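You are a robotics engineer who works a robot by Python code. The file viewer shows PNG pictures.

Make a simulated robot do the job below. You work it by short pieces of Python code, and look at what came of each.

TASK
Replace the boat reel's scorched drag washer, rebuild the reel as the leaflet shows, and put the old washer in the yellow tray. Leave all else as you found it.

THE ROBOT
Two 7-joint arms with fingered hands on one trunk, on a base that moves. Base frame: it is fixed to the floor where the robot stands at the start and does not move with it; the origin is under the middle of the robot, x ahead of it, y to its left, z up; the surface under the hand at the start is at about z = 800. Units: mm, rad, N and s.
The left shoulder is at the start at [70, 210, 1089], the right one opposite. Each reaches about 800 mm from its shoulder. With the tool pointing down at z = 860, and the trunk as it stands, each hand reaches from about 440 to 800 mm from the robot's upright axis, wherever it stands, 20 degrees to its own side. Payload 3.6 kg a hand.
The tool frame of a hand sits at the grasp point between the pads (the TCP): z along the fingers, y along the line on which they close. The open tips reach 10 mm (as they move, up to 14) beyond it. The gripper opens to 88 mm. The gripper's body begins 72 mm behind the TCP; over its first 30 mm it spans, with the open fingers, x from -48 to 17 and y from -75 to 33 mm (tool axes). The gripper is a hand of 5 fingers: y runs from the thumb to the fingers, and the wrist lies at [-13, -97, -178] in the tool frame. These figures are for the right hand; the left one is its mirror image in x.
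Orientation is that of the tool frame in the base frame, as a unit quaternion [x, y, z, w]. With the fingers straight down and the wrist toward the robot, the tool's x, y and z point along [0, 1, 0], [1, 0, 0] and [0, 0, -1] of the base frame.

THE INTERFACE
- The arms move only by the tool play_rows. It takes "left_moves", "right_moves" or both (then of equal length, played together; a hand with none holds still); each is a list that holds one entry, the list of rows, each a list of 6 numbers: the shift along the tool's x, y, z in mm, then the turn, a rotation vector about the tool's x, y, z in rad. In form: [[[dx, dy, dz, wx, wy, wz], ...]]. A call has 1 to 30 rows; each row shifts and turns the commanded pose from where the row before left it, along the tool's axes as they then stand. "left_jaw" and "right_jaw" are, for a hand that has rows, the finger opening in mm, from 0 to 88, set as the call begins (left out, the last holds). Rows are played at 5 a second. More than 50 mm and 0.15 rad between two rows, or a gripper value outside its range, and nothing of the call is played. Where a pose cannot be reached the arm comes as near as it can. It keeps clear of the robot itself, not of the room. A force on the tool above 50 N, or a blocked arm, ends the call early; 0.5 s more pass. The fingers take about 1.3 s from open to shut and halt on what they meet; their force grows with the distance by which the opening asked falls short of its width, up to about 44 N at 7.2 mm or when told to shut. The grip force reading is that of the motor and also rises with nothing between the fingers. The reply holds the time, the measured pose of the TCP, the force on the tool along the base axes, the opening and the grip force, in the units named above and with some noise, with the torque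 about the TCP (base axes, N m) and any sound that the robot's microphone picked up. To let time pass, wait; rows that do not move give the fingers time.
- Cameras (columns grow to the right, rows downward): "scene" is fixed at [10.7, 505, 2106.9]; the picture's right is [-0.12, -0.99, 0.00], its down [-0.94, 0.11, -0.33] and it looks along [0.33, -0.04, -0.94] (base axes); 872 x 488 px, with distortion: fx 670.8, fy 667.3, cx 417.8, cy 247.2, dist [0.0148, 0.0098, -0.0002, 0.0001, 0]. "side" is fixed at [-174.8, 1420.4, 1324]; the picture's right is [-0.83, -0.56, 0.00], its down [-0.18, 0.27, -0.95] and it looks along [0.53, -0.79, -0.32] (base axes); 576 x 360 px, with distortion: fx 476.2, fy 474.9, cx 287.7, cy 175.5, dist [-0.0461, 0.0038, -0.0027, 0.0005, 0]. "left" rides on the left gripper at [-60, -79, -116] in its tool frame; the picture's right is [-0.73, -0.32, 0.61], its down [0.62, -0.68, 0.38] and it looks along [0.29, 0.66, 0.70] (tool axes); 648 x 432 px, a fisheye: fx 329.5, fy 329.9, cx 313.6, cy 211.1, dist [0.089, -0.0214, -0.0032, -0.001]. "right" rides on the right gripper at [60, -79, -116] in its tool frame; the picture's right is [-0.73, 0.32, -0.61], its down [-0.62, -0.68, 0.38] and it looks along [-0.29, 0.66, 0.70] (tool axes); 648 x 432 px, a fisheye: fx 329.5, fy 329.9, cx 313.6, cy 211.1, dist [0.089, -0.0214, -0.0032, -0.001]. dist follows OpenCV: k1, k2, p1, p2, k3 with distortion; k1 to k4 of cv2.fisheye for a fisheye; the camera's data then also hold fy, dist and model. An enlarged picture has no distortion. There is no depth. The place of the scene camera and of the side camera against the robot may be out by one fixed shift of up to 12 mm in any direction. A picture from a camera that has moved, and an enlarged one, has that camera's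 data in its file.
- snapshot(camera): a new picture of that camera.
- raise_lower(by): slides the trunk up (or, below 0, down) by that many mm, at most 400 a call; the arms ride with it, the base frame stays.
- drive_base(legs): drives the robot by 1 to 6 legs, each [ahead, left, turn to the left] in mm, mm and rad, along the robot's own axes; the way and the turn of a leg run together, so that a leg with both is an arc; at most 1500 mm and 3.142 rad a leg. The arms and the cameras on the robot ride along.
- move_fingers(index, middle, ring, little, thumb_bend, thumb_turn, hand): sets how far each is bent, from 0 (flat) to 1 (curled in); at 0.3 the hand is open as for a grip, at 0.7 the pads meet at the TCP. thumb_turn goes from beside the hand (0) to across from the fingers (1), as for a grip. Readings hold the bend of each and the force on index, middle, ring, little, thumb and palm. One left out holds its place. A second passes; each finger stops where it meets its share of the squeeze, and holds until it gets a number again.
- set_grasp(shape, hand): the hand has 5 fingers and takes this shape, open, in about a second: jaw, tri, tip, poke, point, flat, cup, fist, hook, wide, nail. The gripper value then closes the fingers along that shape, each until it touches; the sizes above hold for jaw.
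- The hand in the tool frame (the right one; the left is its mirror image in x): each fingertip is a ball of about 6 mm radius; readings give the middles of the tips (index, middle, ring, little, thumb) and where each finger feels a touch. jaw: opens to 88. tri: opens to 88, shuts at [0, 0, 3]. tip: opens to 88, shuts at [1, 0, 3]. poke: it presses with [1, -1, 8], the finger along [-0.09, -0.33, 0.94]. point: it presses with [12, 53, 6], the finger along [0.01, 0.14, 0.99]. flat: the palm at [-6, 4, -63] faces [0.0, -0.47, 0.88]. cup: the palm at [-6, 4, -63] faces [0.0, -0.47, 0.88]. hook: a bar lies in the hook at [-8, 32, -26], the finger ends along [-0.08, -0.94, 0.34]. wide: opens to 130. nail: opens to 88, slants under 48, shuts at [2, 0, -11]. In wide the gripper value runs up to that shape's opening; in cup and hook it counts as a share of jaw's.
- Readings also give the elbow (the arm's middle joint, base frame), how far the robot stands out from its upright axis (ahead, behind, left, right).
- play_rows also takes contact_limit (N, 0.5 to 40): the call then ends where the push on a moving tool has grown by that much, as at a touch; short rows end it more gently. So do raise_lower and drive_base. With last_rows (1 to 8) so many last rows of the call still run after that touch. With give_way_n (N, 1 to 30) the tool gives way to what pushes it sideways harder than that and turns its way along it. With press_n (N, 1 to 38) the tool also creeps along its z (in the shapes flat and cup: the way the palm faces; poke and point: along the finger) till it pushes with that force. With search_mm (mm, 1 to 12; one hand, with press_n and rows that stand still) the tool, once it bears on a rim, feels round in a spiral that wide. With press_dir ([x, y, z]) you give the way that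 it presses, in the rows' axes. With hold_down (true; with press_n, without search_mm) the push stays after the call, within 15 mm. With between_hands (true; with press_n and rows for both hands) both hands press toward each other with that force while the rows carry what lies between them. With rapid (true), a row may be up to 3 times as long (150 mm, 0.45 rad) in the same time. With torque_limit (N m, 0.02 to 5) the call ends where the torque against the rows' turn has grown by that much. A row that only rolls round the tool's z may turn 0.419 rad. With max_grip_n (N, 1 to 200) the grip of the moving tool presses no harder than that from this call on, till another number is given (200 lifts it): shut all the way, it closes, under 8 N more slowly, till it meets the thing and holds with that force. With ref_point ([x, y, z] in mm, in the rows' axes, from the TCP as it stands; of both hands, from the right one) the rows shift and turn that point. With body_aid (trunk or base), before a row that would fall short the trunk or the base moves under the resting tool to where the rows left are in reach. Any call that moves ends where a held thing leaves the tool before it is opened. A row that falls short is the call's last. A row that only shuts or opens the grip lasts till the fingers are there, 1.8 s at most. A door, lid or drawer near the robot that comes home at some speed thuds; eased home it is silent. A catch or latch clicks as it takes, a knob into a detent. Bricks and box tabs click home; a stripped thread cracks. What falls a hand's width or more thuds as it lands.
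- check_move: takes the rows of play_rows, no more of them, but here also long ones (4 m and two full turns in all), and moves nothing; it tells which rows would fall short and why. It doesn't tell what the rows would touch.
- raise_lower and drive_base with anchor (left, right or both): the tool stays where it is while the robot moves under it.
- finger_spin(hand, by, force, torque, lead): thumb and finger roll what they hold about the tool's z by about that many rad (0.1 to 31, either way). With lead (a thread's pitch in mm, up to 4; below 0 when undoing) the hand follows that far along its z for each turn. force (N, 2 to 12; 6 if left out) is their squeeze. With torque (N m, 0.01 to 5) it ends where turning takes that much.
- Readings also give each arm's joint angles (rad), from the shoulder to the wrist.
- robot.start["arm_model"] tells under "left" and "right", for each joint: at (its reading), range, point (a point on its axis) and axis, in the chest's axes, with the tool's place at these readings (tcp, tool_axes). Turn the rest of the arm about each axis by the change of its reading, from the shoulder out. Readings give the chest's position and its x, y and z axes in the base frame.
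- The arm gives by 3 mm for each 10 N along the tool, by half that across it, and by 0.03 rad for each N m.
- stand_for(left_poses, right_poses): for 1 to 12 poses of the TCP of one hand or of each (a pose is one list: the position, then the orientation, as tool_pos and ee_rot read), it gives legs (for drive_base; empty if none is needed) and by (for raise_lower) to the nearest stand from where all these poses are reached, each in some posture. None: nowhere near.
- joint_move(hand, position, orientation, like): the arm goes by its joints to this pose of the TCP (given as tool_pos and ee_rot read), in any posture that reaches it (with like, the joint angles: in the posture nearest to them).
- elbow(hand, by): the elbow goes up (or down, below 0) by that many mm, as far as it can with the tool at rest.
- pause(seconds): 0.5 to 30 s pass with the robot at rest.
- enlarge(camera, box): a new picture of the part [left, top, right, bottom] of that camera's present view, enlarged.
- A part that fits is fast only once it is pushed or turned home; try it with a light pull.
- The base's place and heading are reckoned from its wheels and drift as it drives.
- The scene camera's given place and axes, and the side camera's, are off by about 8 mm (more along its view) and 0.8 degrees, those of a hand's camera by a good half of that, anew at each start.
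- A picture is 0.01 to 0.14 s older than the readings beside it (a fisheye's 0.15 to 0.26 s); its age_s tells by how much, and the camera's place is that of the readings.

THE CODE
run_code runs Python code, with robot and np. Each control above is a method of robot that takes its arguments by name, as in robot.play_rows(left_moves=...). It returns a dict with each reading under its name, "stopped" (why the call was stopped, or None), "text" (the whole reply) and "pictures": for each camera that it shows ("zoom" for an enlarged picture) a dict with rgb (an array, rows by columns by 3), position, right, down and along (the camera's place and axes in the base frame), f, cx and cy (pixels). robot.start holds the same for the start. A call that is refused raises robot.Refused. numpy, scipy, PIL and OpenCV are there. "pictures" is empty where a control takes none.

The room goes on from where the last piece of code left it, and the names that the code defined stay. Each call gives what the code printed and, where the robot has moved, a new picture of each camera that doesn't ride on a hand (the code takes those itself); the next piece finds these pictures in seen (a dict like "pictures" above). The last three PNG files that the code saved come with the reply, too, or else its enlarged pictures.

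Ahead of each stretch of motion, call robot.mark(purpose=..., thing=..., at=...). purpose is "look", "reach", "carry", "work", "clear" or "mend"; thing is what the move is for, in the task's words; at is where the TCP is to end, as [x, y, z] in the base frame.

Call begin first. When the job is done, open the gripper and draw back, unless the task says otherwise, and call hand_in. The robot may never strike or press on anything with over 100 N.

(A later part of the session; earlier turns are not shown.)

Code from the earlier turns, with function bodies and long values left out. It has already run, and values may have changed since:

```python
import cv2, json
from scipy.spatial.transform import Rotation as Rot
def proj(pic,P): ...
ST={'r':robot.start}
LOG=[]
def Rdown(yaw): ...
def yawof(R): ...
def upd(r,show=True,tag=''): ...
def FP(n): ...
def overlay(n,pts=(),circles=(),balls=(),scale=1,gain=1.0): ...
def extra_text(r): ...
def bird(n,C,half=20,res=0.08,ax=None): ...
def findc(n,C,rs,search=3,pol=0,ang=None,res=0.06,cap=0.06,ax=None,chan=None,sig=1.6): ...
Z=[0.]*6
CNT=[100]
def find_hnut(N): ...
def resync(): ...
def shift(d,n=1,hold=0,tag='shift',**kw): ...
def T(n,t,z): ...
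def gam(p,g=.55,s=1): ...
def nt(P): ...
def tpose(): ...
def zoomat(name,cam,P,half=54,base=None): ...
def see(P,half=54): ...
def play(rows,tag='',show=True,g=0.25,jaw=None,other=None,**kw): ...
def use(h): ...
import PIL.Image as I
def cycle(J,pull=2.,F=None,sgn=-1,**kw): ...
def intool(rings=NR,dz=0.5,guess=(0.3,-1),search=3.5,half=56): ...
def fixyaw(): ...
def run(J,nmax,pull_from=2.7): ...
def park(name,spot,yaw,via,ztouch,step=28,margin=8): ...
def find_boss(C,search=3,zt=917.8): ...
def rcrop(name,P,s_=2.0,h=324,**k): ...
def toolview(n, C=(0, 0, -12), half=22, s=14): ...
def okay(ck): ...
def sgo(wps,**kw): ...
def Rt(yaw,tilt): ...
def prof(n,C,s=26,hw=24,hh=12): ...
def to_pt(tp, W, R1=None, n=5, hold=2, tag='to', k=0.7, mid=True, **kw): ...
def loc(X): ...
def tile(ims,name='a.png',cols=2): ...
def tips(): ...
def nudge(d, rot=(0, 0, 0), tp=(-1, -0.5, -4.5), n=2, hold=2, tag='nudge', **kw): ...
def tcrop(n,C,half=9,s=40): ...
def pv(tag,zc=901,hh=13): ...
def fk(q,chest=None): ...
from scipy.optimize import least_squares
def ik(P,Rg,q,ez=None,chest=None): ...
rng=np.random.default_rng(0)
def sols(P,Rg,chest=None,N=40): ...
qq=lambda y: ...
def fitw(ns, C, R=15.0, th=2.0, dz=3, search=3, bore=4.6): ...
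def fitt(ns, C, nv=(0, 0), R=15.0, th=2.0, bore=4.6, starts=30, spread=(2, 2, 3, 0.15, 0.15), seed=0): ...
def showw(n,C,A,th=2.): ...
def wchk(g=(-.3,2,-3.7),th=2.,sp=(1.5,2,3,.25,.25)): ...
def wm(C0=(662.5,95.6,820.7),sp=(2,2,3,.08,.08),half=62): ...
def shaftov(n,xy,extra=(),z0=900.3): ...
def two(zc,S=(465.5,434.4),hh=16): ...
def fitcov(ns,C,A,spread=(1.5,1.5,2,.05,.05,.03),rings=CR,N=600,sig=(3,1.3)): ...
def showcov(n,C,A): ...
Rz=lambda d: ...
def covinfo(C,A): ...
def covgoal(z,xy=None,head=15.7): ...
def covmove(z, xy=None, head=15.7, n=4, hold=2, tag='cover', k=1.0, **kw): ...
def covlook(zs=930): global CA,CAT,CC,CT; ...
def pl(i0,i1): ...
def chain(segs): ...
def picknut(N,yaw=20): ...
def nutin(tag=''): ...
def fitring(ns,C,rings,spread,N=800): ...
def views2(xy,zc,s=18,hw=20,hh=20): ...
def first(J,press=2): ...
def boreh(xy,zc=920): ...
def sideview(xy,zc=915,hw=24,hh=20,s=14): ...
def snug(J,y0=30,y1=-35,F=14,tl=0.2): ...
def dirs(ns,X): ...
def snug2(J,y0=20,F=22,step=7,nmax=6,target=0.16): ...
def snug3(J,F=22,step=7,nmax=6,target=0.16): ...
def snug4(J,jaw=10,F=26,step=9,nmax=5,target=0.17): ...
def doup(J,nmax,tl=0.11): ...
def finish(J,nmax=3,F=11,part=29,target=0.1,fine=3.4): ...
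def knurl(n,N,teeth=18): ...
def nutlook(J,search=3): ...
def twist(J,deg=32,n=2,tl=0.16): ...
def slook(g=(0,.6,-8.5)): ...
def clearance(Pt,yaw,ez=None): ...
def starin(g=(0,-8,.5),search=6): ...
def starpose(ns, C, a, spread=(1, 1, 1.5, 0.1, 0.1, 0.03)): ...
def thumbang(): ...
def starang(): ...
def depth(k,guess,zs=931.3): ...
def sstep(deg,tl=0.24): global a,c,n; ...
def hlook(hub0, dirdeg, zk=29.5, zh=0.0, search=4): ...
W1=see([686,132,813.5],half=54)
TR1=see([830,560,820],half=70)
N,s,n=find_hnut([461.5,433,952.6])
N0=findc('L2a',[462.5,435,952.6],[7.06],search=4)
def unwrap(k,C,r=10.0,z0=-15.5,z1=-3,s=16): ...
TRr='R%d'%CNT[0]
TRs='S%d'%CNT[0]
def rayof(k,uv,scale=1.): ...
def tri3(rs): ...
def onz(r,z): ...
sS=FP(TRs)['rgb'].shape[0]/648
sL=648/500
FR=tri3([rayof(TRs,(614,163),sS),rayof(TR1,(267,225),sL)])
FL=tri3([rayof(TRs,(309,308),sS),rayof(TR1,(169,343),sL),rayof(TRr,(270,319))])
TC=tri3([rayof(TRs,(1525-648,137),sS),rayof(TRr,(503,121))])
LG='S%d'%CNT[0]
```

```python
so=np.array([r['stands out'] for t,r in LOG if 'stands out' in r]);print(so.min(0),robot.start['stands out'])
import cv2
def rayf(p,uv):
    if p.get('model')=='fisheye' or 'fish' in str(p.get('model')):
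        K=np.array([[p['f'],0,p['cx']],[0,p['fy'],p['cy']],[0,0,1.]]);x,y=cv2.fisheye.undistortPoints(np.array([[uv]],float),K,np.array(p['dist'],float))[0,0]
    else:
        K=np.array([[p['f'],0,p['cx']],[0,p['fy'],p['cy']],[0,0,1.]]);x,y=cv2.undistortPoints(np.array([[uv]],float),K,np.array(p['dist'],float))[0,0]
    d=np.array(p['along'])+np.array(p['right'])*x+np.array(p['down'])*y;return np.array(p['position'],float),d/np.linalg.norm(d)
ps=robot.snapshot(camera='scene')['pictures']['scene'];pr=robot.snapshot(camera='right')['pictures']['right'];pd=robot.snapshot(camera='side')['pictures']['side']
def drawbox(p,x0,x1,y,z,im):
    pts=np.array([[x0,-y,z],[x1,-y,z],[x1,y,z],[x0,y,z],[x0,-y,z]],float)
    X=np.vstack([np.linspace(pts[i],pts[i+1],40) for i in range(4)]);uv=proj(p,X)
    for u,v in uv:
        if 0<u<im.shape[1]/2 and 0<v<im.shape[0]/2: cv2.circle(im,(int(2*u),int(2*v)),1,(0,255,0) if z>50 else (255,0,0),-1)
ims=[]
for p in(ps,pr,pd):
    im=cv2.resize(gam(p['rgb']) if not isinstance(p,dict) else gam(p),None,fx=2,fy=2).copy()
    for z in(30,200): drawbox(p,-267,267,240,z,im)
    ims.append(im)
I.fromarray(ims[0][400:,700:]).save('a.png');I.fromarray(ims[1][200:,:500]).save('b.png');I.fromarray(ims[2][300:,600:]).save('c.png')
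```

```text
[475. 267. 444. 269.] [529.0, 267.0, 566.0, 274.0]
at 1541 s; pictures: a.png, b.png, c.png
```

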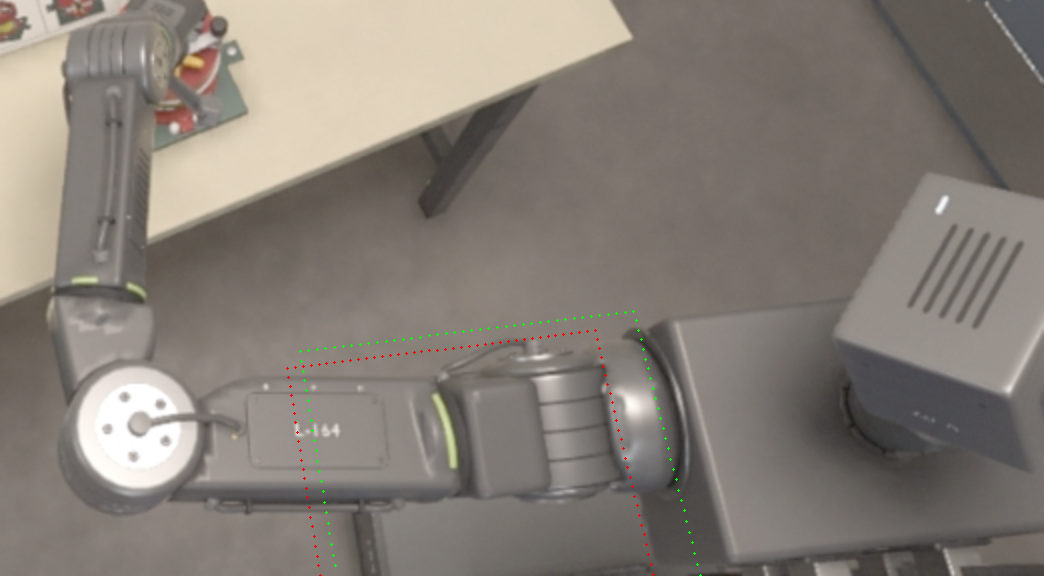

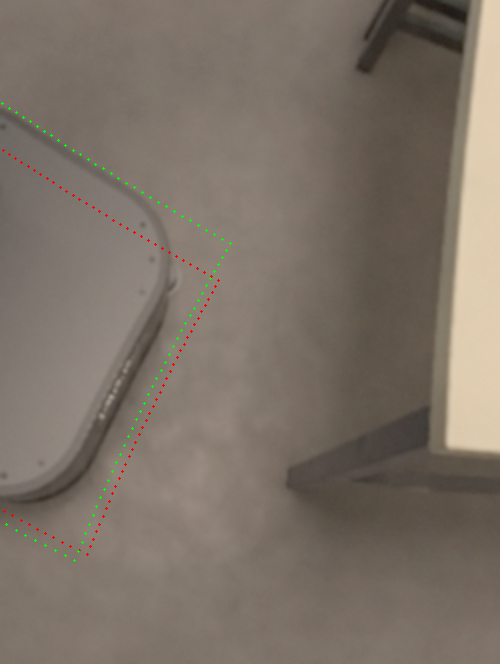

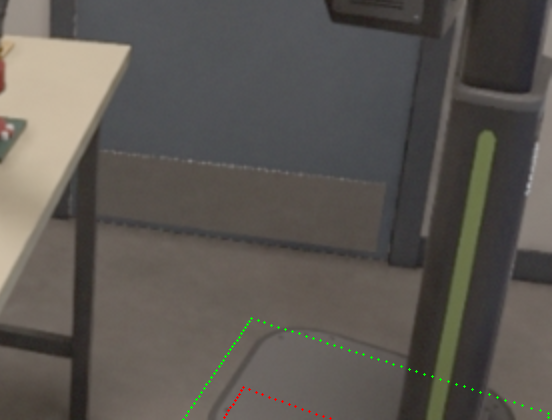

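```python
AMR=robot.start['arm_model']['right'];PTR=np.array(AMR['point']);AXR=np.array(AMR['axis']);q0R=np.array(AMR['at']);RGR=np.array(AMR['range'])
def fkR(q,chest):
    R=np.eye(3);t=np.zeros(3);pts=[]
    for i in range(7):
        pts.append(R@PTR[i]+t);Ri=Rot.from_rotvec(AXR[i]/np.linalg.norm(AXR[i])*(q[i]-q0R[i])).as_matrix()
        t=t+R@(PTR[i]-Ri@PTR[i]);R=R@Ri
    return R@np.array(AMR['tcp'])+t+chest,R@np.array(AMR['tool_axes']).T,np.array(pts)+chest
def solsR(P,Rg,chest,N=30):
    out=[]
    for i in range(N):
        q=RGR[:,0]+(RGR[:,1]-RGR[:,0])*rng.random(7)
        def res(x):
            p,R,pts=fkR(x,chest);return np.r_[p-P,200*Rot.from_matrix(Rg.T@R).as_rotvec()]
        s=least_squares(res,q,bounds=(RGR[:,0],RGR[:,1]),max_nfev=50)
        if s.cost<1: out.append((fkR(s.x,chest)[2],s.x,np.minimum(s.x-RGR[:,0],RGR[:,1]-s.x).min()))
    return sorted(out,key=lambda o:o[0][3][2])
def to_rob(X,st):
    # table (n,t,z) -> robot frame at stand (n,t,deg from n)
    a=np.radians(st[2]);d=np.array(X[:2])-st[:2];return np.array([d[0]*np.cos(a)+d[1]*np.sin(a),-d[0]*np.sin(a)+d[1]*np.cos(a),X[2]])
def to_tab(X,st):
    a=np.radians(st[2]);return np.array([st[0]+X[0]*np.cos(a)-X[1]*np.sin(a),st[1]+X[0]*np.sin(a)+X[1]*np.cos(a),X[2]])
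LEAF=np.array([[92+143*s,t,803+264*s] for s in np.linspace(0,1,30) for t in np.arange(-2,300,10)])
def clear(pts):
    out=[]
    for a,b in((pts[1],pts[3]),(pts[3],pts[4]),(pts[4],pts[5]),(pts[5],pts[6])):
        S=np.linspace(a,b,15);out.append(np.linalg.norm(S[:,None]-LEAF[None],axis=2).min())
    return np.round(out)
print(ST['r']['right_joint angles'],ST['r']['right_tool_pos'],ST['r']['right_elbow'],nt([0,0,0]))
ch=np.array([3,1.4,1089.])
for st,X,yw in(((-480,-230,15),(106,-352,803),0),((-310,-130,25),(372,62,806),55),((-340,-140,25),(372,62,806),55),((-330,-150,30),(372,62,806),60)):
    st=np.array(st,float);P=to_rob(X,st);print('stand',st,'rob',np.round(P),'leg',np.round(to_rob((-111,-417,0),st)),np.round(to_rob((-77,-417,0),st)))
    for pts,q,m in solsR(P,Rdown(np.radians(yw-st[2])),ch,N=14):
        tp=np.array([to_tab(p,st) for p in pts]);print('   elbow',np.round(tp[3]),'wrist',np.round(tp[5]),'q',np.round(q,2),'m',round(m,2),'clr',clear(tp))
```

```text
[1.716, 0.869, -1.304, 2.016, 1.953, -1.23, -0.199] [420.6, -83.0, 1050.7] [282.8, -429.3, 1134.7] [-590. -293.    0.]
stand [-480. -230.   15.] rob [ 534. -270.  803.] leg [ 308. -276.    0.] [ 341. -285.    0.]
   elbow [-159. -601.  942.] wrist [   9. -365.  981.] q [ 0.67  0.91 -0.79  1.95  0.55 -1.41  1.04] m 0.0 clr [650. 577. 395. 378.]
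   elbow [-142. -615.  993.] wrist [   9. -365.  981.] q [ 0.96  1.03 -1.17  1.95  0.64 -1.3   1.21] m 0.12 clr [659. 589. 395. 378.]
   elbow [-130. -617. 1036.] wrist [  10. -366.  981.] q [ 1.26  1.06 -1.54  1.94  0.7  -1.19  1.34] m 0.23 clr [662. 594. 396. 379.]
   elbow [-119. -611. 1073.] wrist [   9. -365.  981.] q [ 1.53  1.04 -1.88  1.95  0.74 -1.1   1.46] m 0.31 clr [663. 592. 395. 378.]
   elbow [-112. -603. 1100.] wrist [   9. -365.  981.] q [ 1.71  1.   -2.11  1.95  0.77 -1.03  1.55] m 0.39 clr [662. 589. 395. 378.]
stand [-310. -130.   25.] rob [ 699. -114.  806.] leg [  59. -344.    0.] [  90. -359.    0.]
   elbow [  88. -186.  933.] wrist [327. -25. 984.] q [ 0.95  0.05 -0.27  0.92  0.47 -1.23 -0.35] m 0.18 clr [196. 134. 101. 122.]
   elbow [ 104. -210.  945.] wrist [327. -25. 984.] q [ 1.    0.17 -0.53  0.92  0.68 -1.16 -0.23] m 0.26 clr [216. 155. 108. 122.]
   elbow [ 44. -96. 959.] wrist [327. -25. 984.] q [ 1.03 -0.36  0.67  0.92  2.84  1.27  2.33] m 0.02 clr [150.  67.  49. 122.]
   elbow [ 116. -227.  961.] wrist [327. -25. 984.] q [ 1.06  0.25 -0.77  0.92 -2.28  1.08  3.  ] m 0.0 clr [231. 169. 111. 122.]
   elbow [ 140. -248. 1018.] wrist [327. -25. 984.] q [ 1.31  0.38 -1.42  0.92  1.34 -0.83  0.02] m 0.59 clr [253. 186. 113. 122.]
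   elbow [ 142. -215. 1107.] wrist [326. -25. 984.] q [ 1.7   0.25 -2.37  0.92 -0.85  0.43  3.  ] m 0.0 clr [236. 160.  99. 122.]
   elbow [ 136. -200. 1120.] wrist [327. -25. 984.] q [ 1.75  0.19 -2.57  0.92  2.64 -0.38 -0.33] m 0.0 clr [227. 148.  93. 122.]
stand [-340. -140.   25.] rob [ 731. -118.  806.] leg [  90. -348.    0.] [ 121. -362.    0.]
   elbow [  71. -167.  985.] wrist [327. -25. 984.] q [ 1.13 -0.03 -0.1   0.53 -2.77  1.09  2.64] m 0.1 clr [196. 122.  87. 122.]
   elbow [  91. -197. 1006.] wrist [327. -25. 984.] q [ 1.24  0.15 -0.94  0.53  1.1  -0.93 -0.31] m 0.48 clr [218. 153. 100. 122.]
   elbow [  98. -203. 1023.] wrist [327. -25. 984.] q [ 1.33  0.19 -1.33  0.53  1.45 -0.83 -0.27] m 0.5 clr [224. 159. 101. 122.]
   elbow [  99. -204. 1027.] wrist [327. -25. 984.] q [ 1.35  0.2  -1.41  0.53  1.52 -0.81 -0.27] m 0.5 clr [225. 159. 101. 122.]
   elbow [ 100. -204. 1032.] wrist [327. -25. 984.] q [ 1.38  0.2  -1.51  0.53  1.62 -0.79 -0.27] m 0.5 clr [226. 160. 101. 122.]
   elbow [ 102. -199. 1053.] wrist [327. -25. 984.] q [ 1.49  0.18 -1.96  0.53 -1.06  0.67  2.83] m 0.18 clr [226. 156.  97. 122.]
   elbow [  63. -121. 1065.] wrist [327. -25. 984.] q [ 1.55 -0.26  2.23  0.53 -1.59 -0.8  -1.01] m 0.14 clr [192. 100.  52. 122.]
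stand [-330. -150.   30.] rob [ 714. -167.  806.] leg [  56. -341.    0.] [  86. -358.    0.]
   elbow [ 119. -226.  986.] wrist [334. -28. 984.] q [ 1.16  0.34 -0.92  0.78  1.11 -0.99 -0.27] m 0.42 clr [233. 172. 116. 130.]
   elbow [ 131. -236. 1023.] wrist [334. -28. 984.] q [ 1.33  0.4  -1.41  0.78  1.49 -0.82 -0.21] m 0.59 clr [244. 180. 117. 130.]
   elbow [ 133. -236. 1030.] wrist [334. -28. 984.] q [ 1.36  0.41 -1.51  0.78  1.58 -0.79 -0.21] m 0.63 clr [244. 180. 116. 130.]
   elbow [ 134. -235. 1035.] wrist [334. -28. 984.] q [ 1.39  0.41 -1.57  0.78  1.63 -0.76 -0.21] m 0.65 clr [245. 179. 116. 130.]
   elbow [  63.  -88. 1075.] wrist [334. -28. 984.] q [ 1.57 -0.31  2.09  0.78  1.84  0.91  1.88] m 0.09 clr [177.  83.  40. 130.]
   elbow [  68.  -94. 1087.] wrist [334. -28. 984.] q [ 1.62 -0.27  2.26  0.78  1.7   0.84  1.86] m 0.13 clr [181.  87.  44. 130.]
   elbow [ 132. -208. 1094.] wrist [334. -28. 984.] q [ 1.66  0.3  -2.38  0.78  2.54 -0.51 -0.45] m 0.18 clr [231. 157. 103. 130.]
at 1541 s; pictures: none, as the robot has not moved
```

```python
robot.mark(purpose='clear',thing='handle nut',at=[440,420,1050])
c,Q=ST['cmd']
r=sgo([c+[0,0,32],[440,420,1050]],yaw=0,n=10,rspan=(0.25,1),hold=2,tag='up')
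n2=see([480,440,900],half=90)
h,ang,K=hlook([462,433,937.1],-72,zk=24)
I.fromarray(np.hstack([gam(FP('L1a')['rgb']),gam(FP(n2)['rgb'])])).save('b.png')
C,s=fitw([W1],[686,132,814],dz=0,search=6);print('washer',C,s,nt(C))
im=bird(W1,[686,132,812],60,0.15);I.fromarray(np.asarray(im).astype(np.uint8)).save('c.png')
```

```text
[up] t=1543.4 P=[ 440.14  420.02 1051.85] err=[0.14 0.02 1.85] yaw=0.2 tilt=[-1.  2.] F=[-0.01  0.39 -0.18] Mz=-0.02 open=27.9 ff=[0.0, 0.0, 0.0, 0.0, 0.1] elb=1274 
  knob [479.1 390.2 961.1] 0.7
  knob [447.3 477.9 961.1] 0.46
hub [462.3 432.8 937.1] 0.44 tool [ 12.4  22.3 114.8] knobs mid [463.2 434.1 961.1] span 93.3 dir -70.1
washer [698.7  127.08 808.1 ] 0.64 [ 117. -360.  808.]
at 1543 s; pictures: scene, side, a.png, b.png, c.png
```

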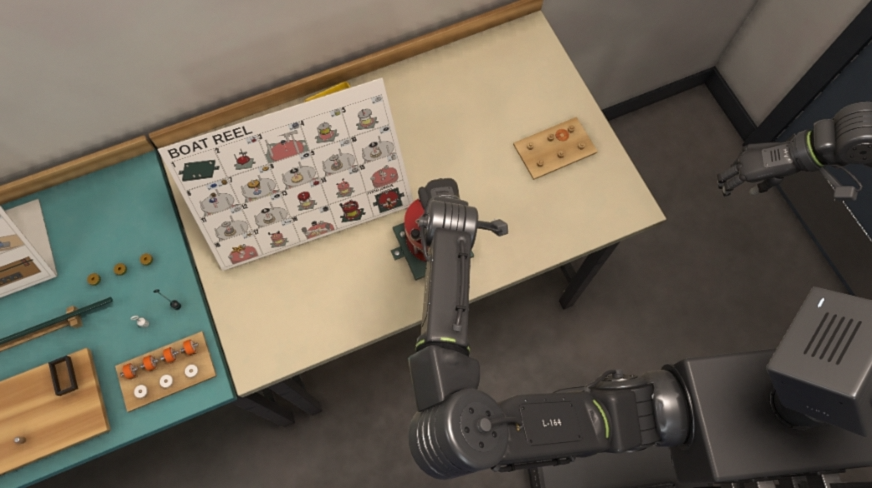

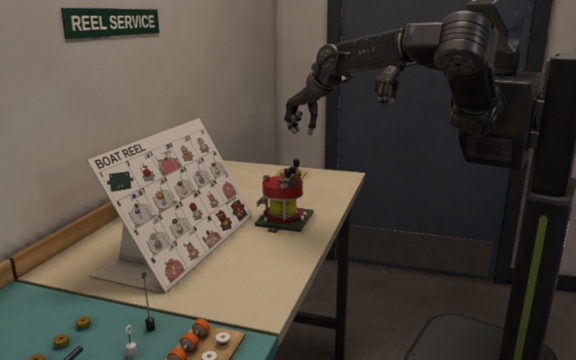

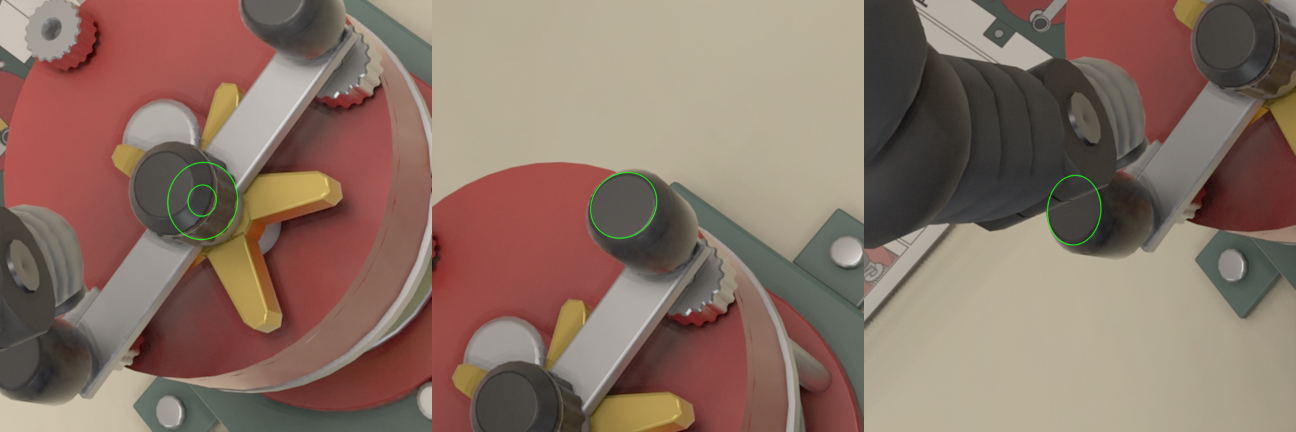

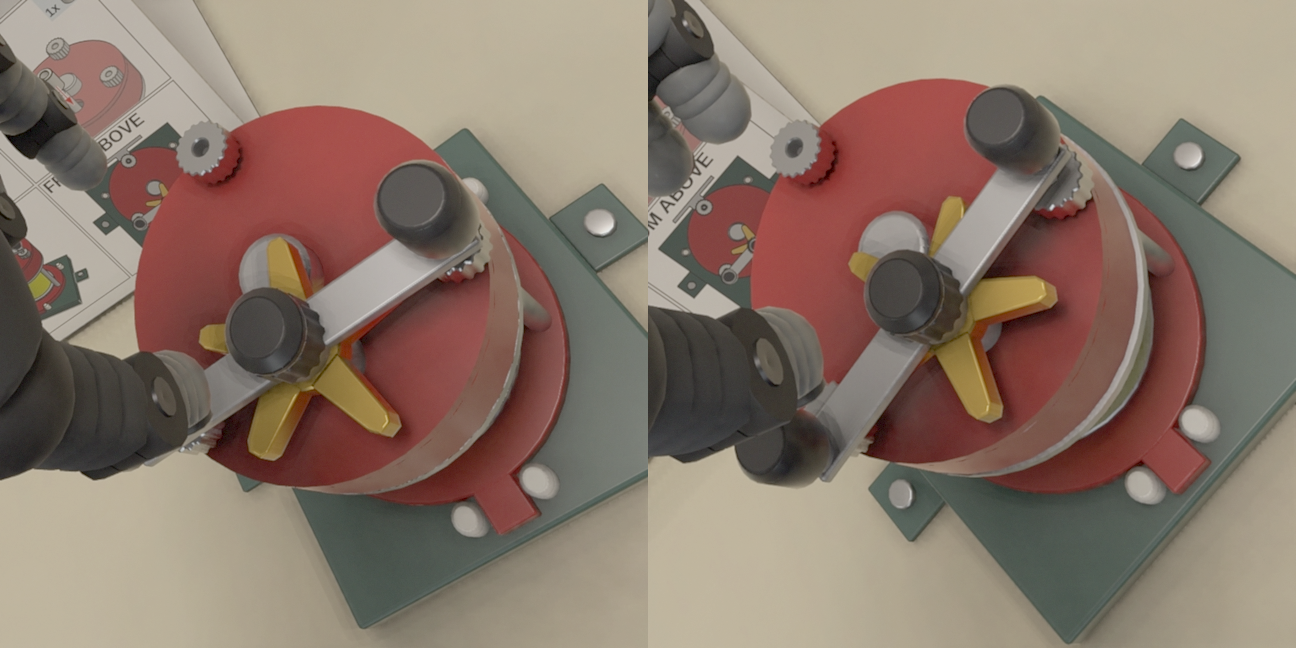

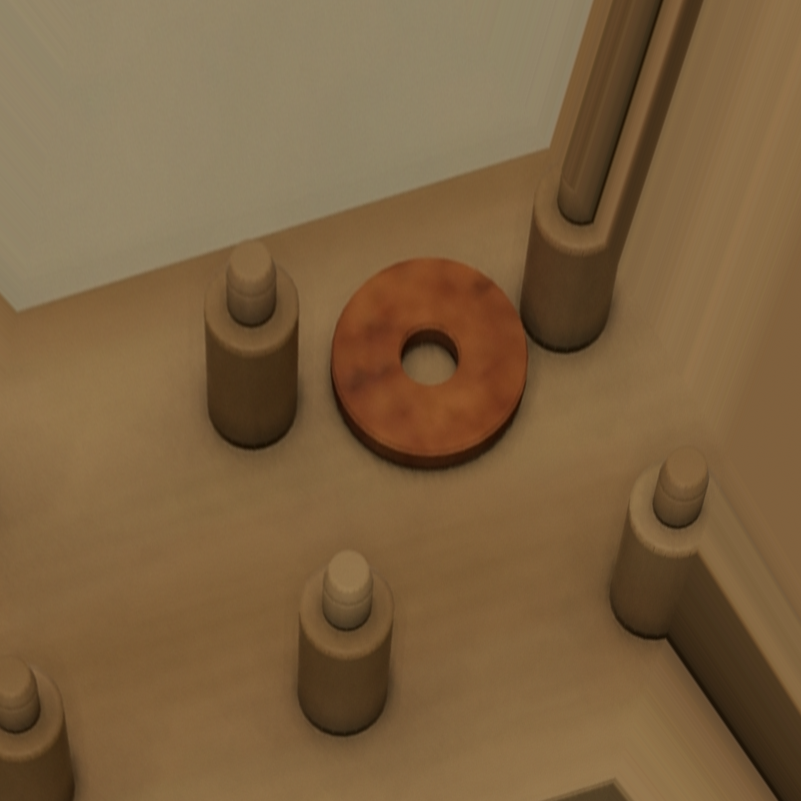

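```python
def leg_to(st):
    x,y,h=ST['r']['robot x, y, heading'];tg=T(st[0],st[1],0)[:2];th=np.radians(st[2]+15.8)-h
    d=np.array([[np.cos(h),np.sin(h)],[-np.sin(h),np.cos(h)]])@(tg-[x,y])
    M=np.array([[np.sin(th),-(1-np.cos(th))],[1-np.cos(th),np.sin(th)]])/th if abs(th)>1e-4 else np.eye(2)
    return [*map(float,np.linalg.solve(M,d)),float(th)]
ST1=(-480,-235,15);ST2=(-310,-130,25)
# reach check from the present stand, with the targets moved into the robot's frame
use('right')
def chainR(segs,start=None):
    c,Q=ST['cmd'];rows=[];p=c.copy();R=Q.copy()
    for pos,yw in segs:
        y0=yawof(R);d=np.radians(yw)-y0;n=int(max(1,np.ceil(abs(d)/.6)));p0=p.copy()
        for i in range(1,n+1):
            pn=p0+(np.array(pos,float)-p0)*i/n;Rn=Rdown(y0+d*i/n)
            rows.append([*map(float,R.T@(pn-p)),*map(float,Rot.from_matrix(R.T@Rn).as_rotvec())]);p,R=pn,Rn
    return robot.check_move(right_moves=[rows])['text'].split('\n')[0][:500]
s1=np.array(ST1,float);s2=np.array(ST2,float);wn=nt([688,131.2,0]);print(wn)
segs=[(to_rob((wn[0],wn[1],860),s1),0),(to_rob((wn[0],wn[1],800),s1),0),(to_rob((wn[0],wn[1],870),s1),0),(to_rob((366,-80,850),s2),25),(to_rob((368,62,845),s2),30),(to_rob((368,62,800),s2),30)]
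print([np.round(s[0]) for s in segs]);print(chainR(segs))
L1=leg_to(ST1);print(L1)
```

```text
[ 108. -354.    0.]
[array([ 537., -267.,  860.]), array([ 537., -267.,  800.]), array([ 537., -267.,  870.]), array([ 634., -240.,  850.]), array([ 696., -113.,  845.]), array([ 696., -113.,  800.])]
every row is in reach
[112.84302482208244, 59.92146693199765, 0.5415614096142535]
at 1543 s; pictures: scene, side
```

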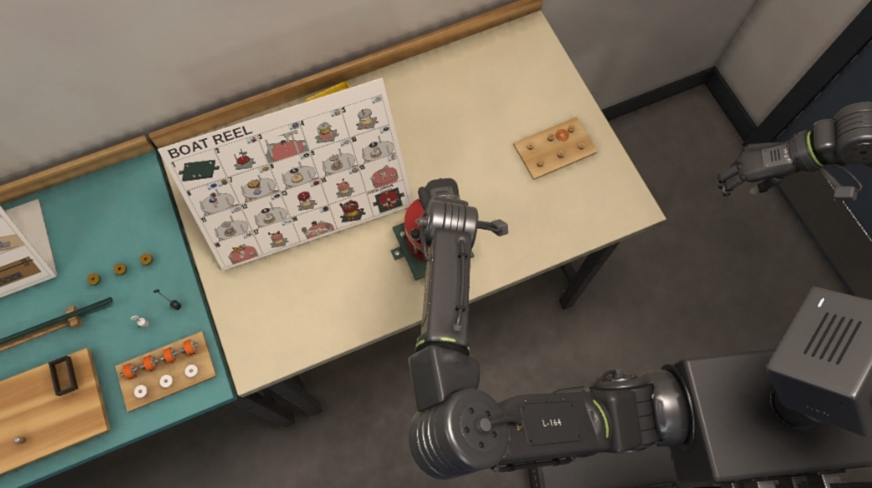

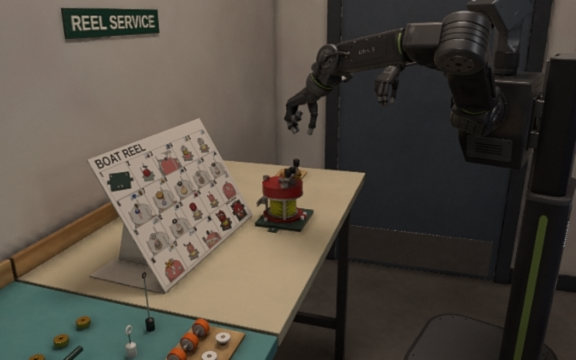

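```python
robot.mark(purpose='reach',thing='old washer',at=[688,131,802])
r=upd(robot.drive_base(legs=[L1]),tag='drive',show=False);print(r['stopped'],r['robot x, y, heading'],extra_text(r),r['time_s'])
r=upd(robot.set_grasp(shape='nail',hand='right'),tag='nail',show=False);resync()
P,R=tpose();print(P,np.degrees(yawof(R)),r['right_fingertips'],r['right_opening'])
n=see([688,131,813],half=54);I.fromarray(np.hstack([gam(FP(n))[:648],cv2.resize(FP(ST['pic'])['rgb'],(972,648))])).save('a.png')
```

```text
None [93.6, 89.9, 0.526] [] 1545.7
[ 495.76  228.81 1050.61] 110.24969452770182 [[-0.6, 48.4, 1.4], [-7.8, -2.8, -37.6], [-21.3, -6.4, -46.7], [-30.0, -6.9, -52.3], [-0.4, -49.2, 2.0]] 82.6
at 1547 s; pictures: scene, side, a.png
```

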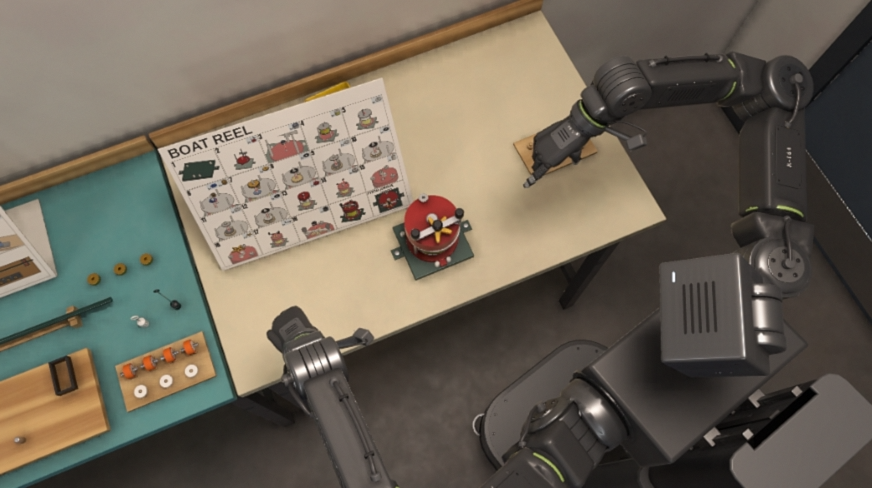

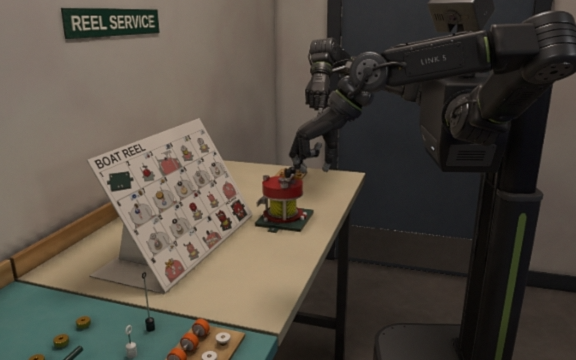

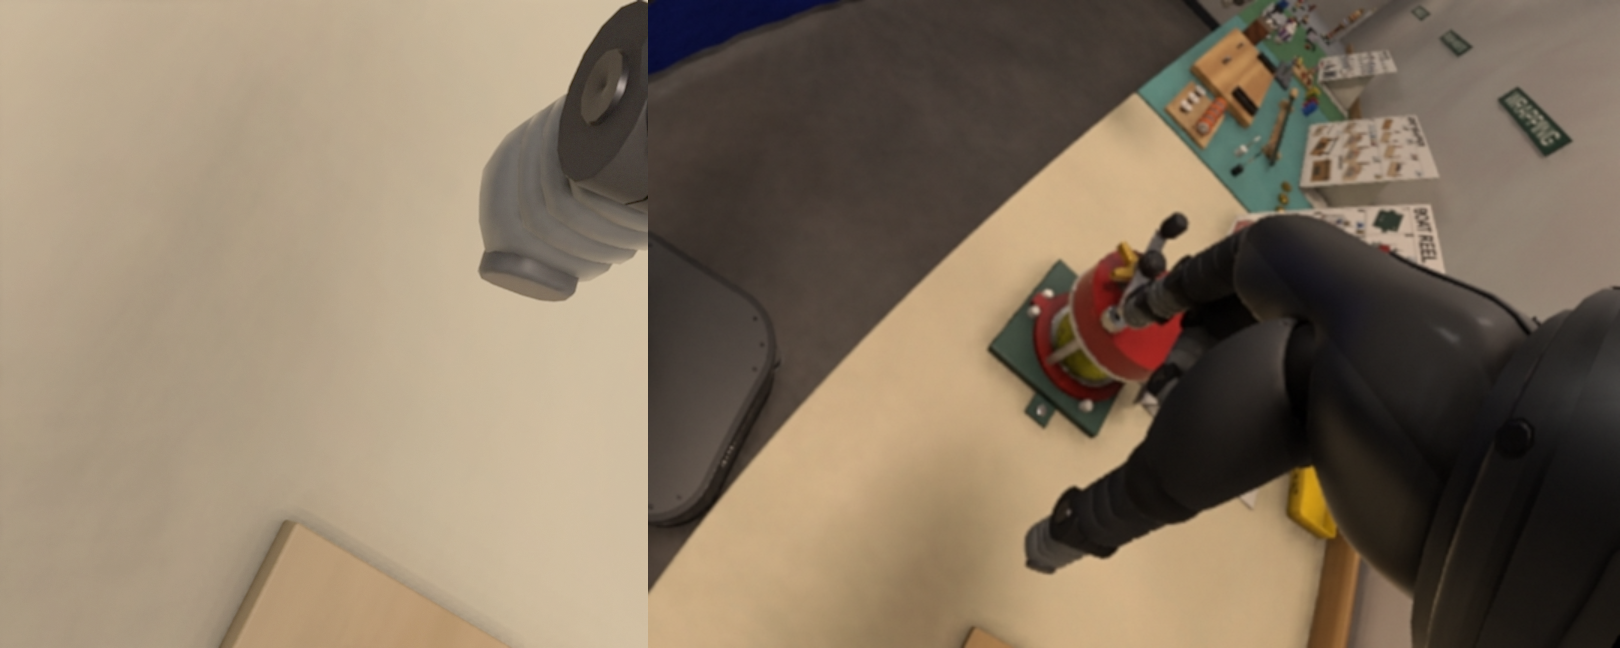

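```python
r=sgo([[660,145,900],[688,131,842]],yaw=27,step=24,rspan=(0,0.9),hold=2,blend=30,tag='over washer',jaw=38,max_grip_n=20)
print(r['right_fingertips'],r['right_joint angles'])
n=see([688,131,813],half=60);WR1=n
C,s=fitw([n],[688,131,814],dz=3,search=7);print('washer',C,s,np.round(loc(C),1))
I.fromarray(np.hstack([showw(n,C,np.eye(3)),cv2.resize(FP(ST['pic'])['rgb'],(972,648))])).save('a.png')
```

```text
[over washer] t=1552.1 P=[686.4  131.1  842.29] err=[-1.6   0.1   0.29] yaw=26.9 tilt=[ 3. -1.] F=[-0.11  0.09 -0.2 ] Mz=-0.03 open=39.3 ff=[0.0, 0.0, 0.1, 0.0, 0.1] elb=1068 
[[0.7, 24.9, -10.3], [-7.0, -2.1, -40.4], [-21.3, -6.4, -46.7], [-30.0, -6.9, -52.3], [0.0, -26.7, -11.6]] [1.401, 1.103, -1.614, 1.969, 0.838, -1.08, 1.129]
washer [695.68 126.36 809.46] 0.35 [-8.3  6.1 32.9]
at 1552 s; pictures: scene, side, a.png
```

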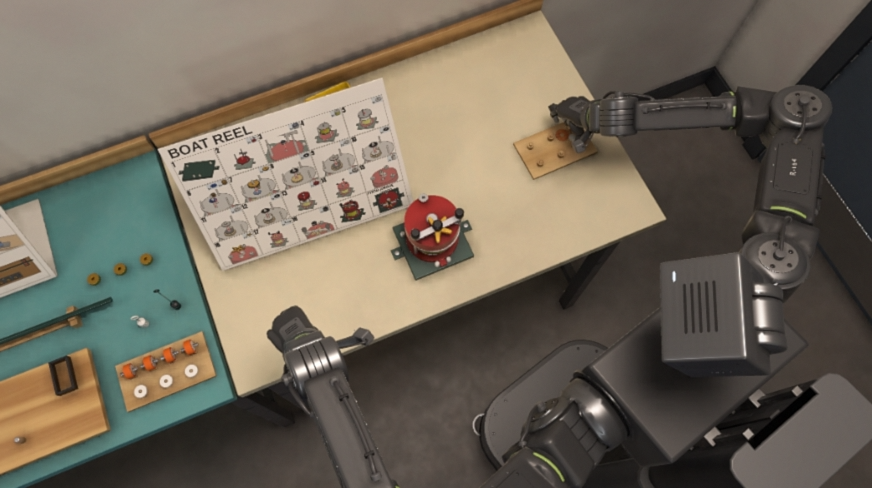

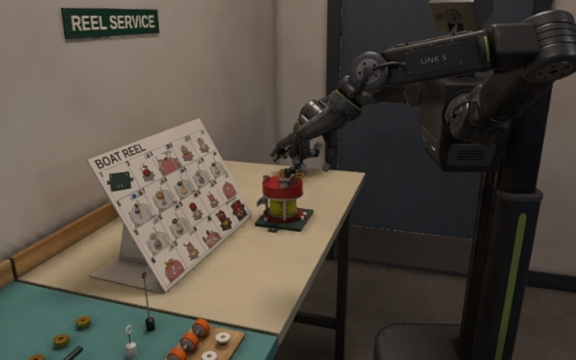

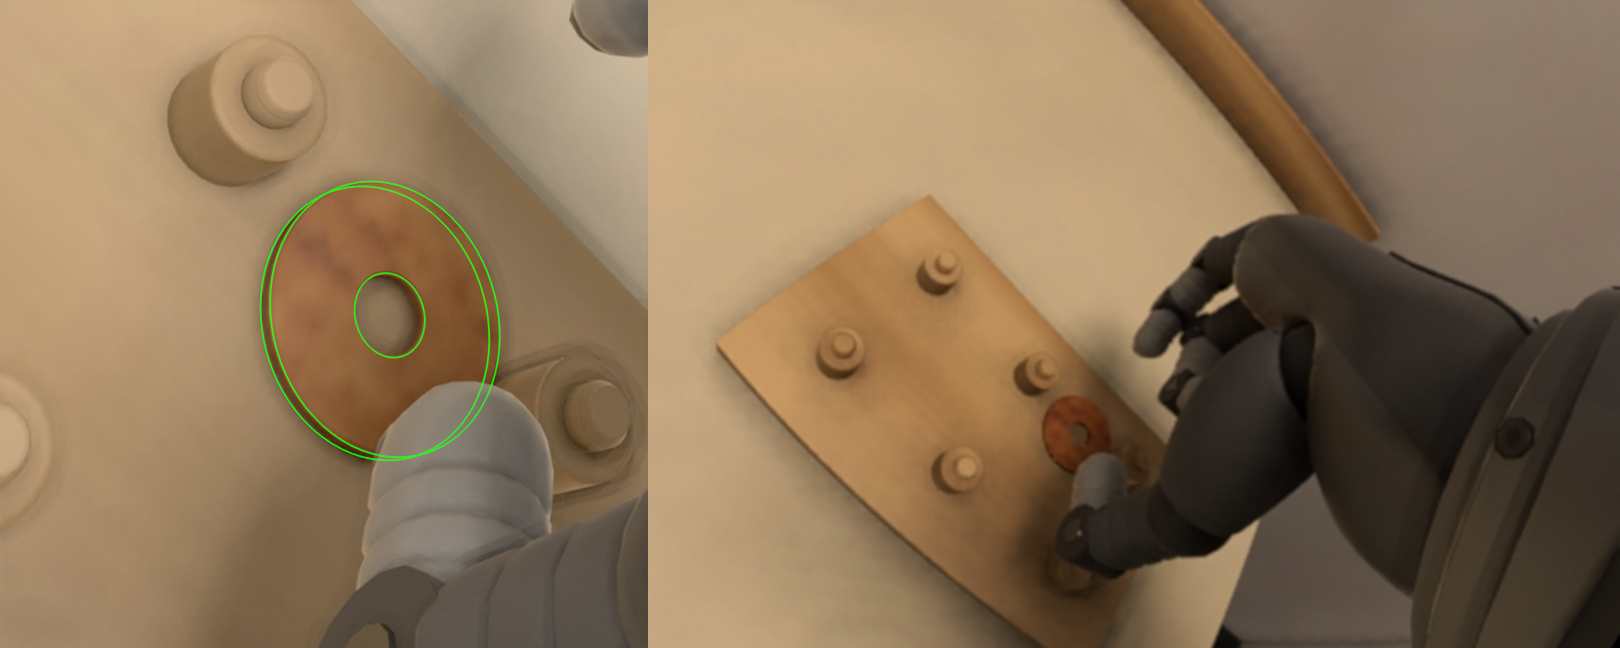

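```python
r=to_pt((0.3,-0.9,0),[694.0,126.8,814.5],n=4,hold=2,tag='near')
print(r['right_fingertips'])
n=see([694,126.8,812],half=66);WR2=n
C,s=fitw([n],[694,126.8,811.5],dz=3,search=3);print('washer',C,s,np.round(loc(C),1))
C2,s2=fitw([n,WR1],C,dz=1.5,search=2);print('both',C2,s2,np.round(loc(C2),1))
P,R=tpose();ft=r['right_fingertips']
I.fromarray(np.hstack([showw(n,C,np.eye(3)),gam(overlay(n,circles=[(P+R@np.array(ft[0]),6),(P+R@np.array(ft[4]),6),(np.r_[(P+R@np.array(ft[0]))[:2],C[2]-2],2),(np.r_[(P+R@np.array(ft[4]))[:2],C[2]-2],2)]))])).save('a.png')
```

```text
[near] t=1553.4 P=[694.21 126.06 814.3 ] err=[-1.57 -0.83 -0.05] yaw=26.8 tilt=[ 2. -3.] F=[ 0.4  -0.33 -0.19] Mz=0.0 open=39.3 ff=[0.1, 0.0, 0.1, 0.0, 0.1] elb=1059 
[[0.7, 24.9, -10.3], [-7.0, -2.1, -40.4], [-21.3, -6.4, -46.7], [-30.0, -6.9, -52.3], [0.0, -26.7, -11.6]]
washer [696.4  125.63 807.55] 0.39 [-1.3  1.8  6.8]
both [696.8  125.65 807.15] 0.32 [-1.5  2.1  7.2]
at 1553 s; pictures: scene, side, a.png
```

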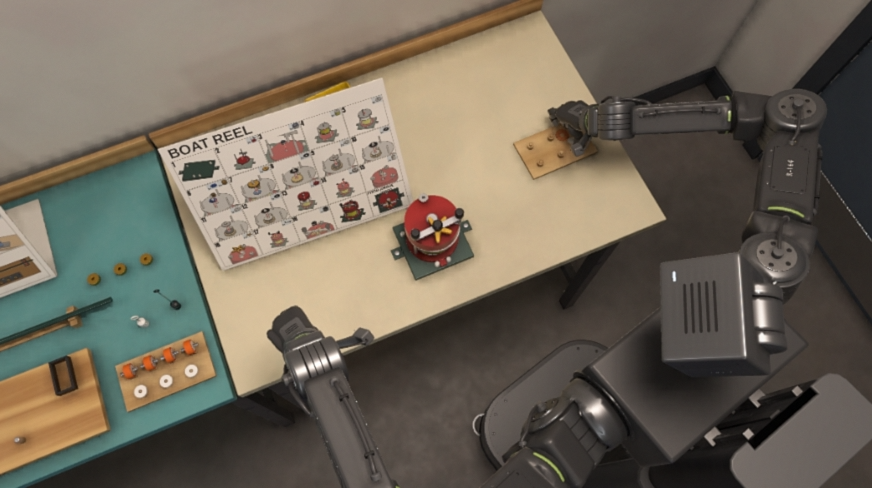

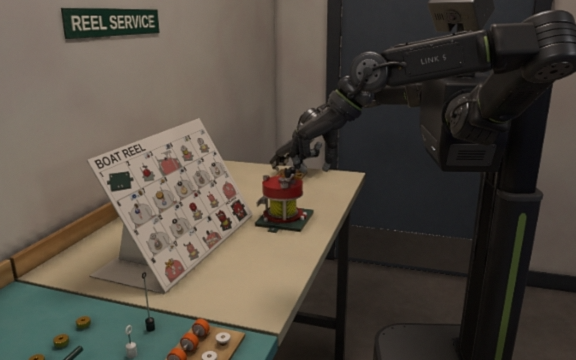

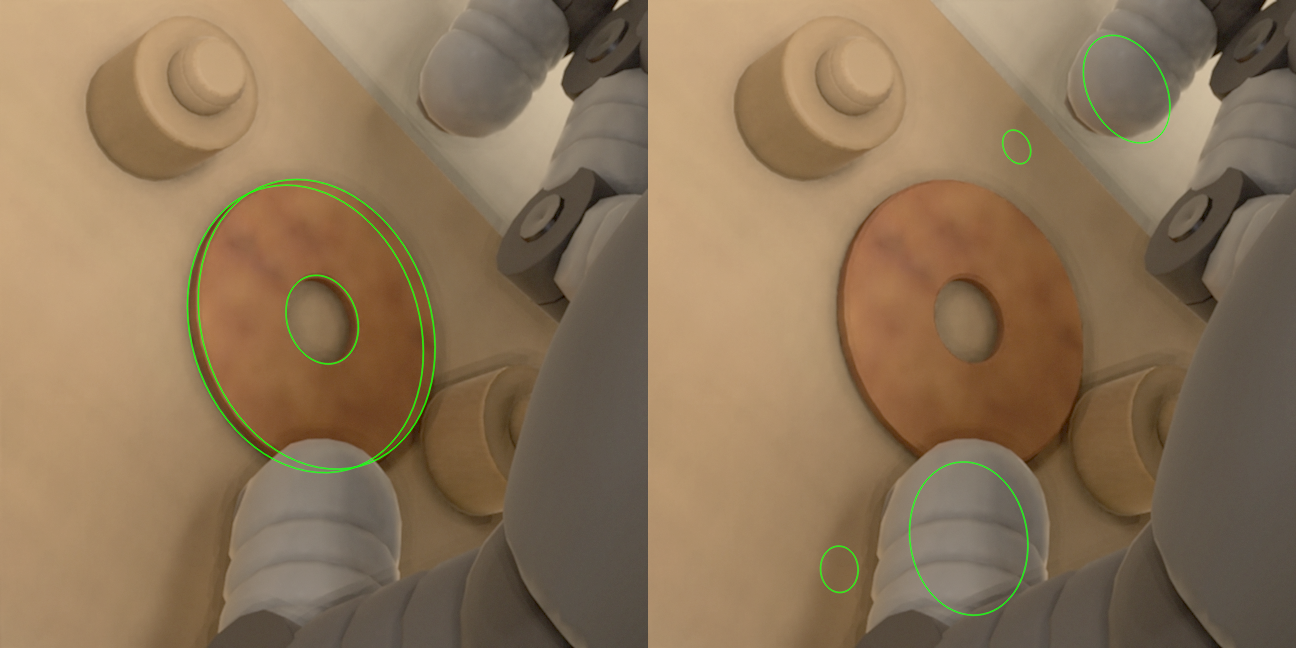

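```python
r=shift([0,0,-16],n=10,tag='touch',contact_limit=2.0)
print(r['right_fingertips'],r['right_touch'])
n=see([695,126.5,810],half=66);WR3=n
P,R=tpose();ft=r['right_fingertips']
C,s=fitw([n],[696,126,808.5],dz=3,search=3);print('washer',C,s,np.round(loc(C),1))
I.fromarray(np.hstack([showw(n,C,np.eye(3)),gam(FP(n))])).save('a.png')
```

```text
[touch] t=1555.7 P=[693.76 126.05 803.41] err=[-1.63 -0.63  5.07] yaw=27.0 tilt=[ 2. -2.] F=[-0.5 -0.9  1.9] Mz=0.0 open=39.4 ff=[0.7, 0.0, 0.0, 0.0, 0.0] elb=1055 ["stopped in row 9 (right hand): the force on the tool changed by as much as was asked; the commanded pose now lies on the row's line, as far along as the tool got"]
[[0.7, 24.9, -10.3], [-7.0, -2.1, -40.4], [-21.3, -6.4, -46.7], [-30.0, -6.9, -52.3], [0.0, -26.7, -11.6]] [[3.6, 23.4, -4.0], None, None, None, None]
washer [695.62 124.96 808.21] 0.44 [-1.8  1.2 -4.8]
at 1556 s; pictures: scene, side, a.png
```

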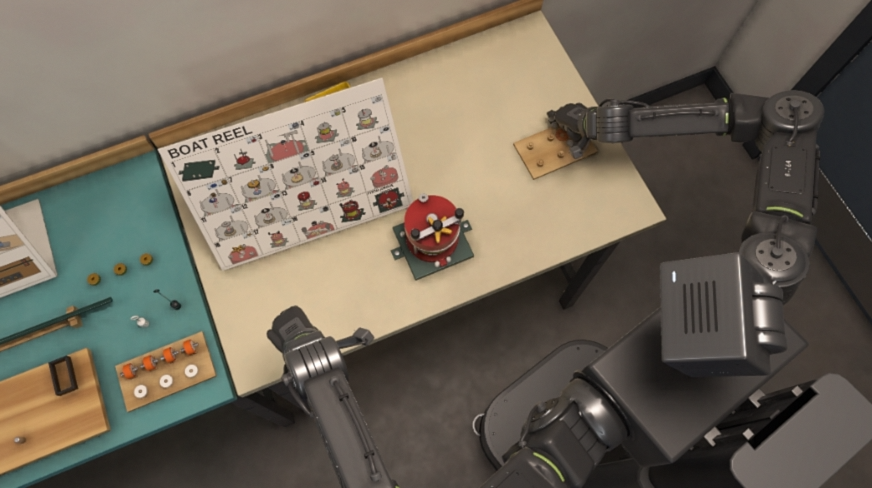

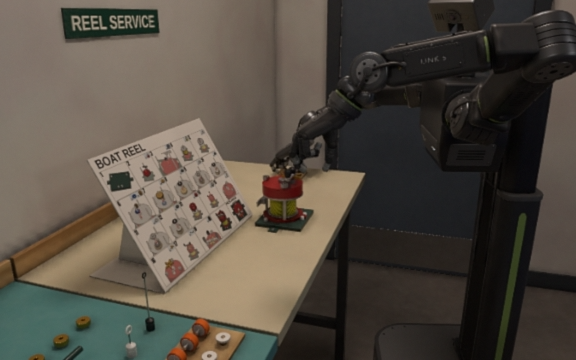

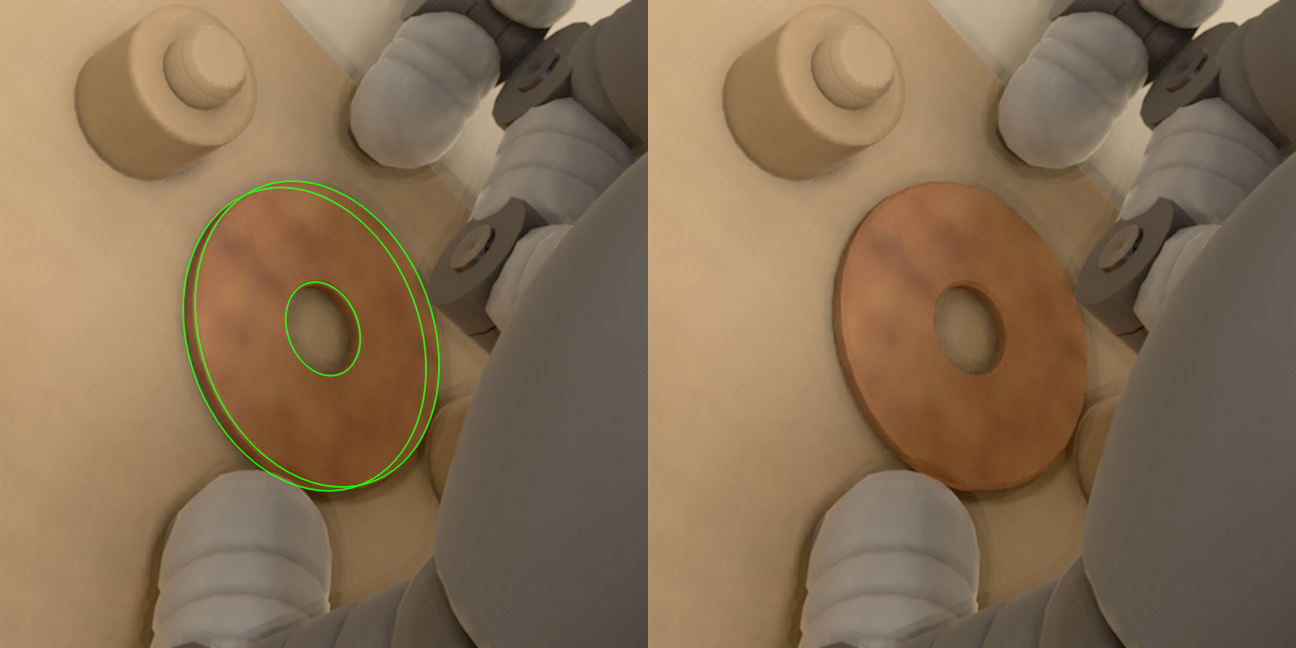

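```python
r=play([[-1.5,0.3,0,0,0,0],Z,Z],tag='press',press_n=3,g=0);print(r['right_touch'])
r=play([Z,Z,Z,Z],tag='shut',jaw=0,max_grip_n=5,press_n=3,g=0)
print(r['right_fingertips'],r['right_touch'])
n=see([695,126,810],half=66);WR4=n
P,R=tpose();C,A,s=fitt([n],P+R@[0,0,-7],spread=(2,2,3,.15,.15));print(np.round(loc(C),1),s,np.round(np.degrees(R.T@A[:,2])[:2],1))
I.fromarray(np.hstack([showw(n,C,A),gam(FP(n))])).save('a.png')
```

```text
[press] t=1556.8 P=[695.96 125.75 803.51] err=[1.25 0.9  0.09] yaw=27.0 tilt=[ 2. -2.] F=[0.01 0.7  2.15] Mz=0.01 open=38.5 ff=[2.5, 0.0, 0.0, 0.0, 0.0] elb=1053 
[[3.6, 22.0, -5.4], None, None, None, None]
[shut] t=1558.2 P=[695.87 125.48 803.64] err=[-0.09 -0.27  0.14] yaw=26.9 tilt=[ 2. -2.] F=[0.68 0.15 2.99] Mz=0.0 open=24.0 ff=[6.7, 0.0, 0.0, 0.0, 5.5] elb=1053 
[[2.1, 16.9, -11.1], [-7.1, -2.9, -43.6], [-21.2, -6.2, -49.9], [-30.5, -7.5, -54.2], [0.6, -21.0, -10.7]] [[-0.1, 14.5, -5.5], None, None, None, [-0.5, -14.5, -5.6]]
[-0.3 -0.2 -5.4] 0.52 [-0.   0.4]
at 1558 s; pictures: scene, side, a.png
```

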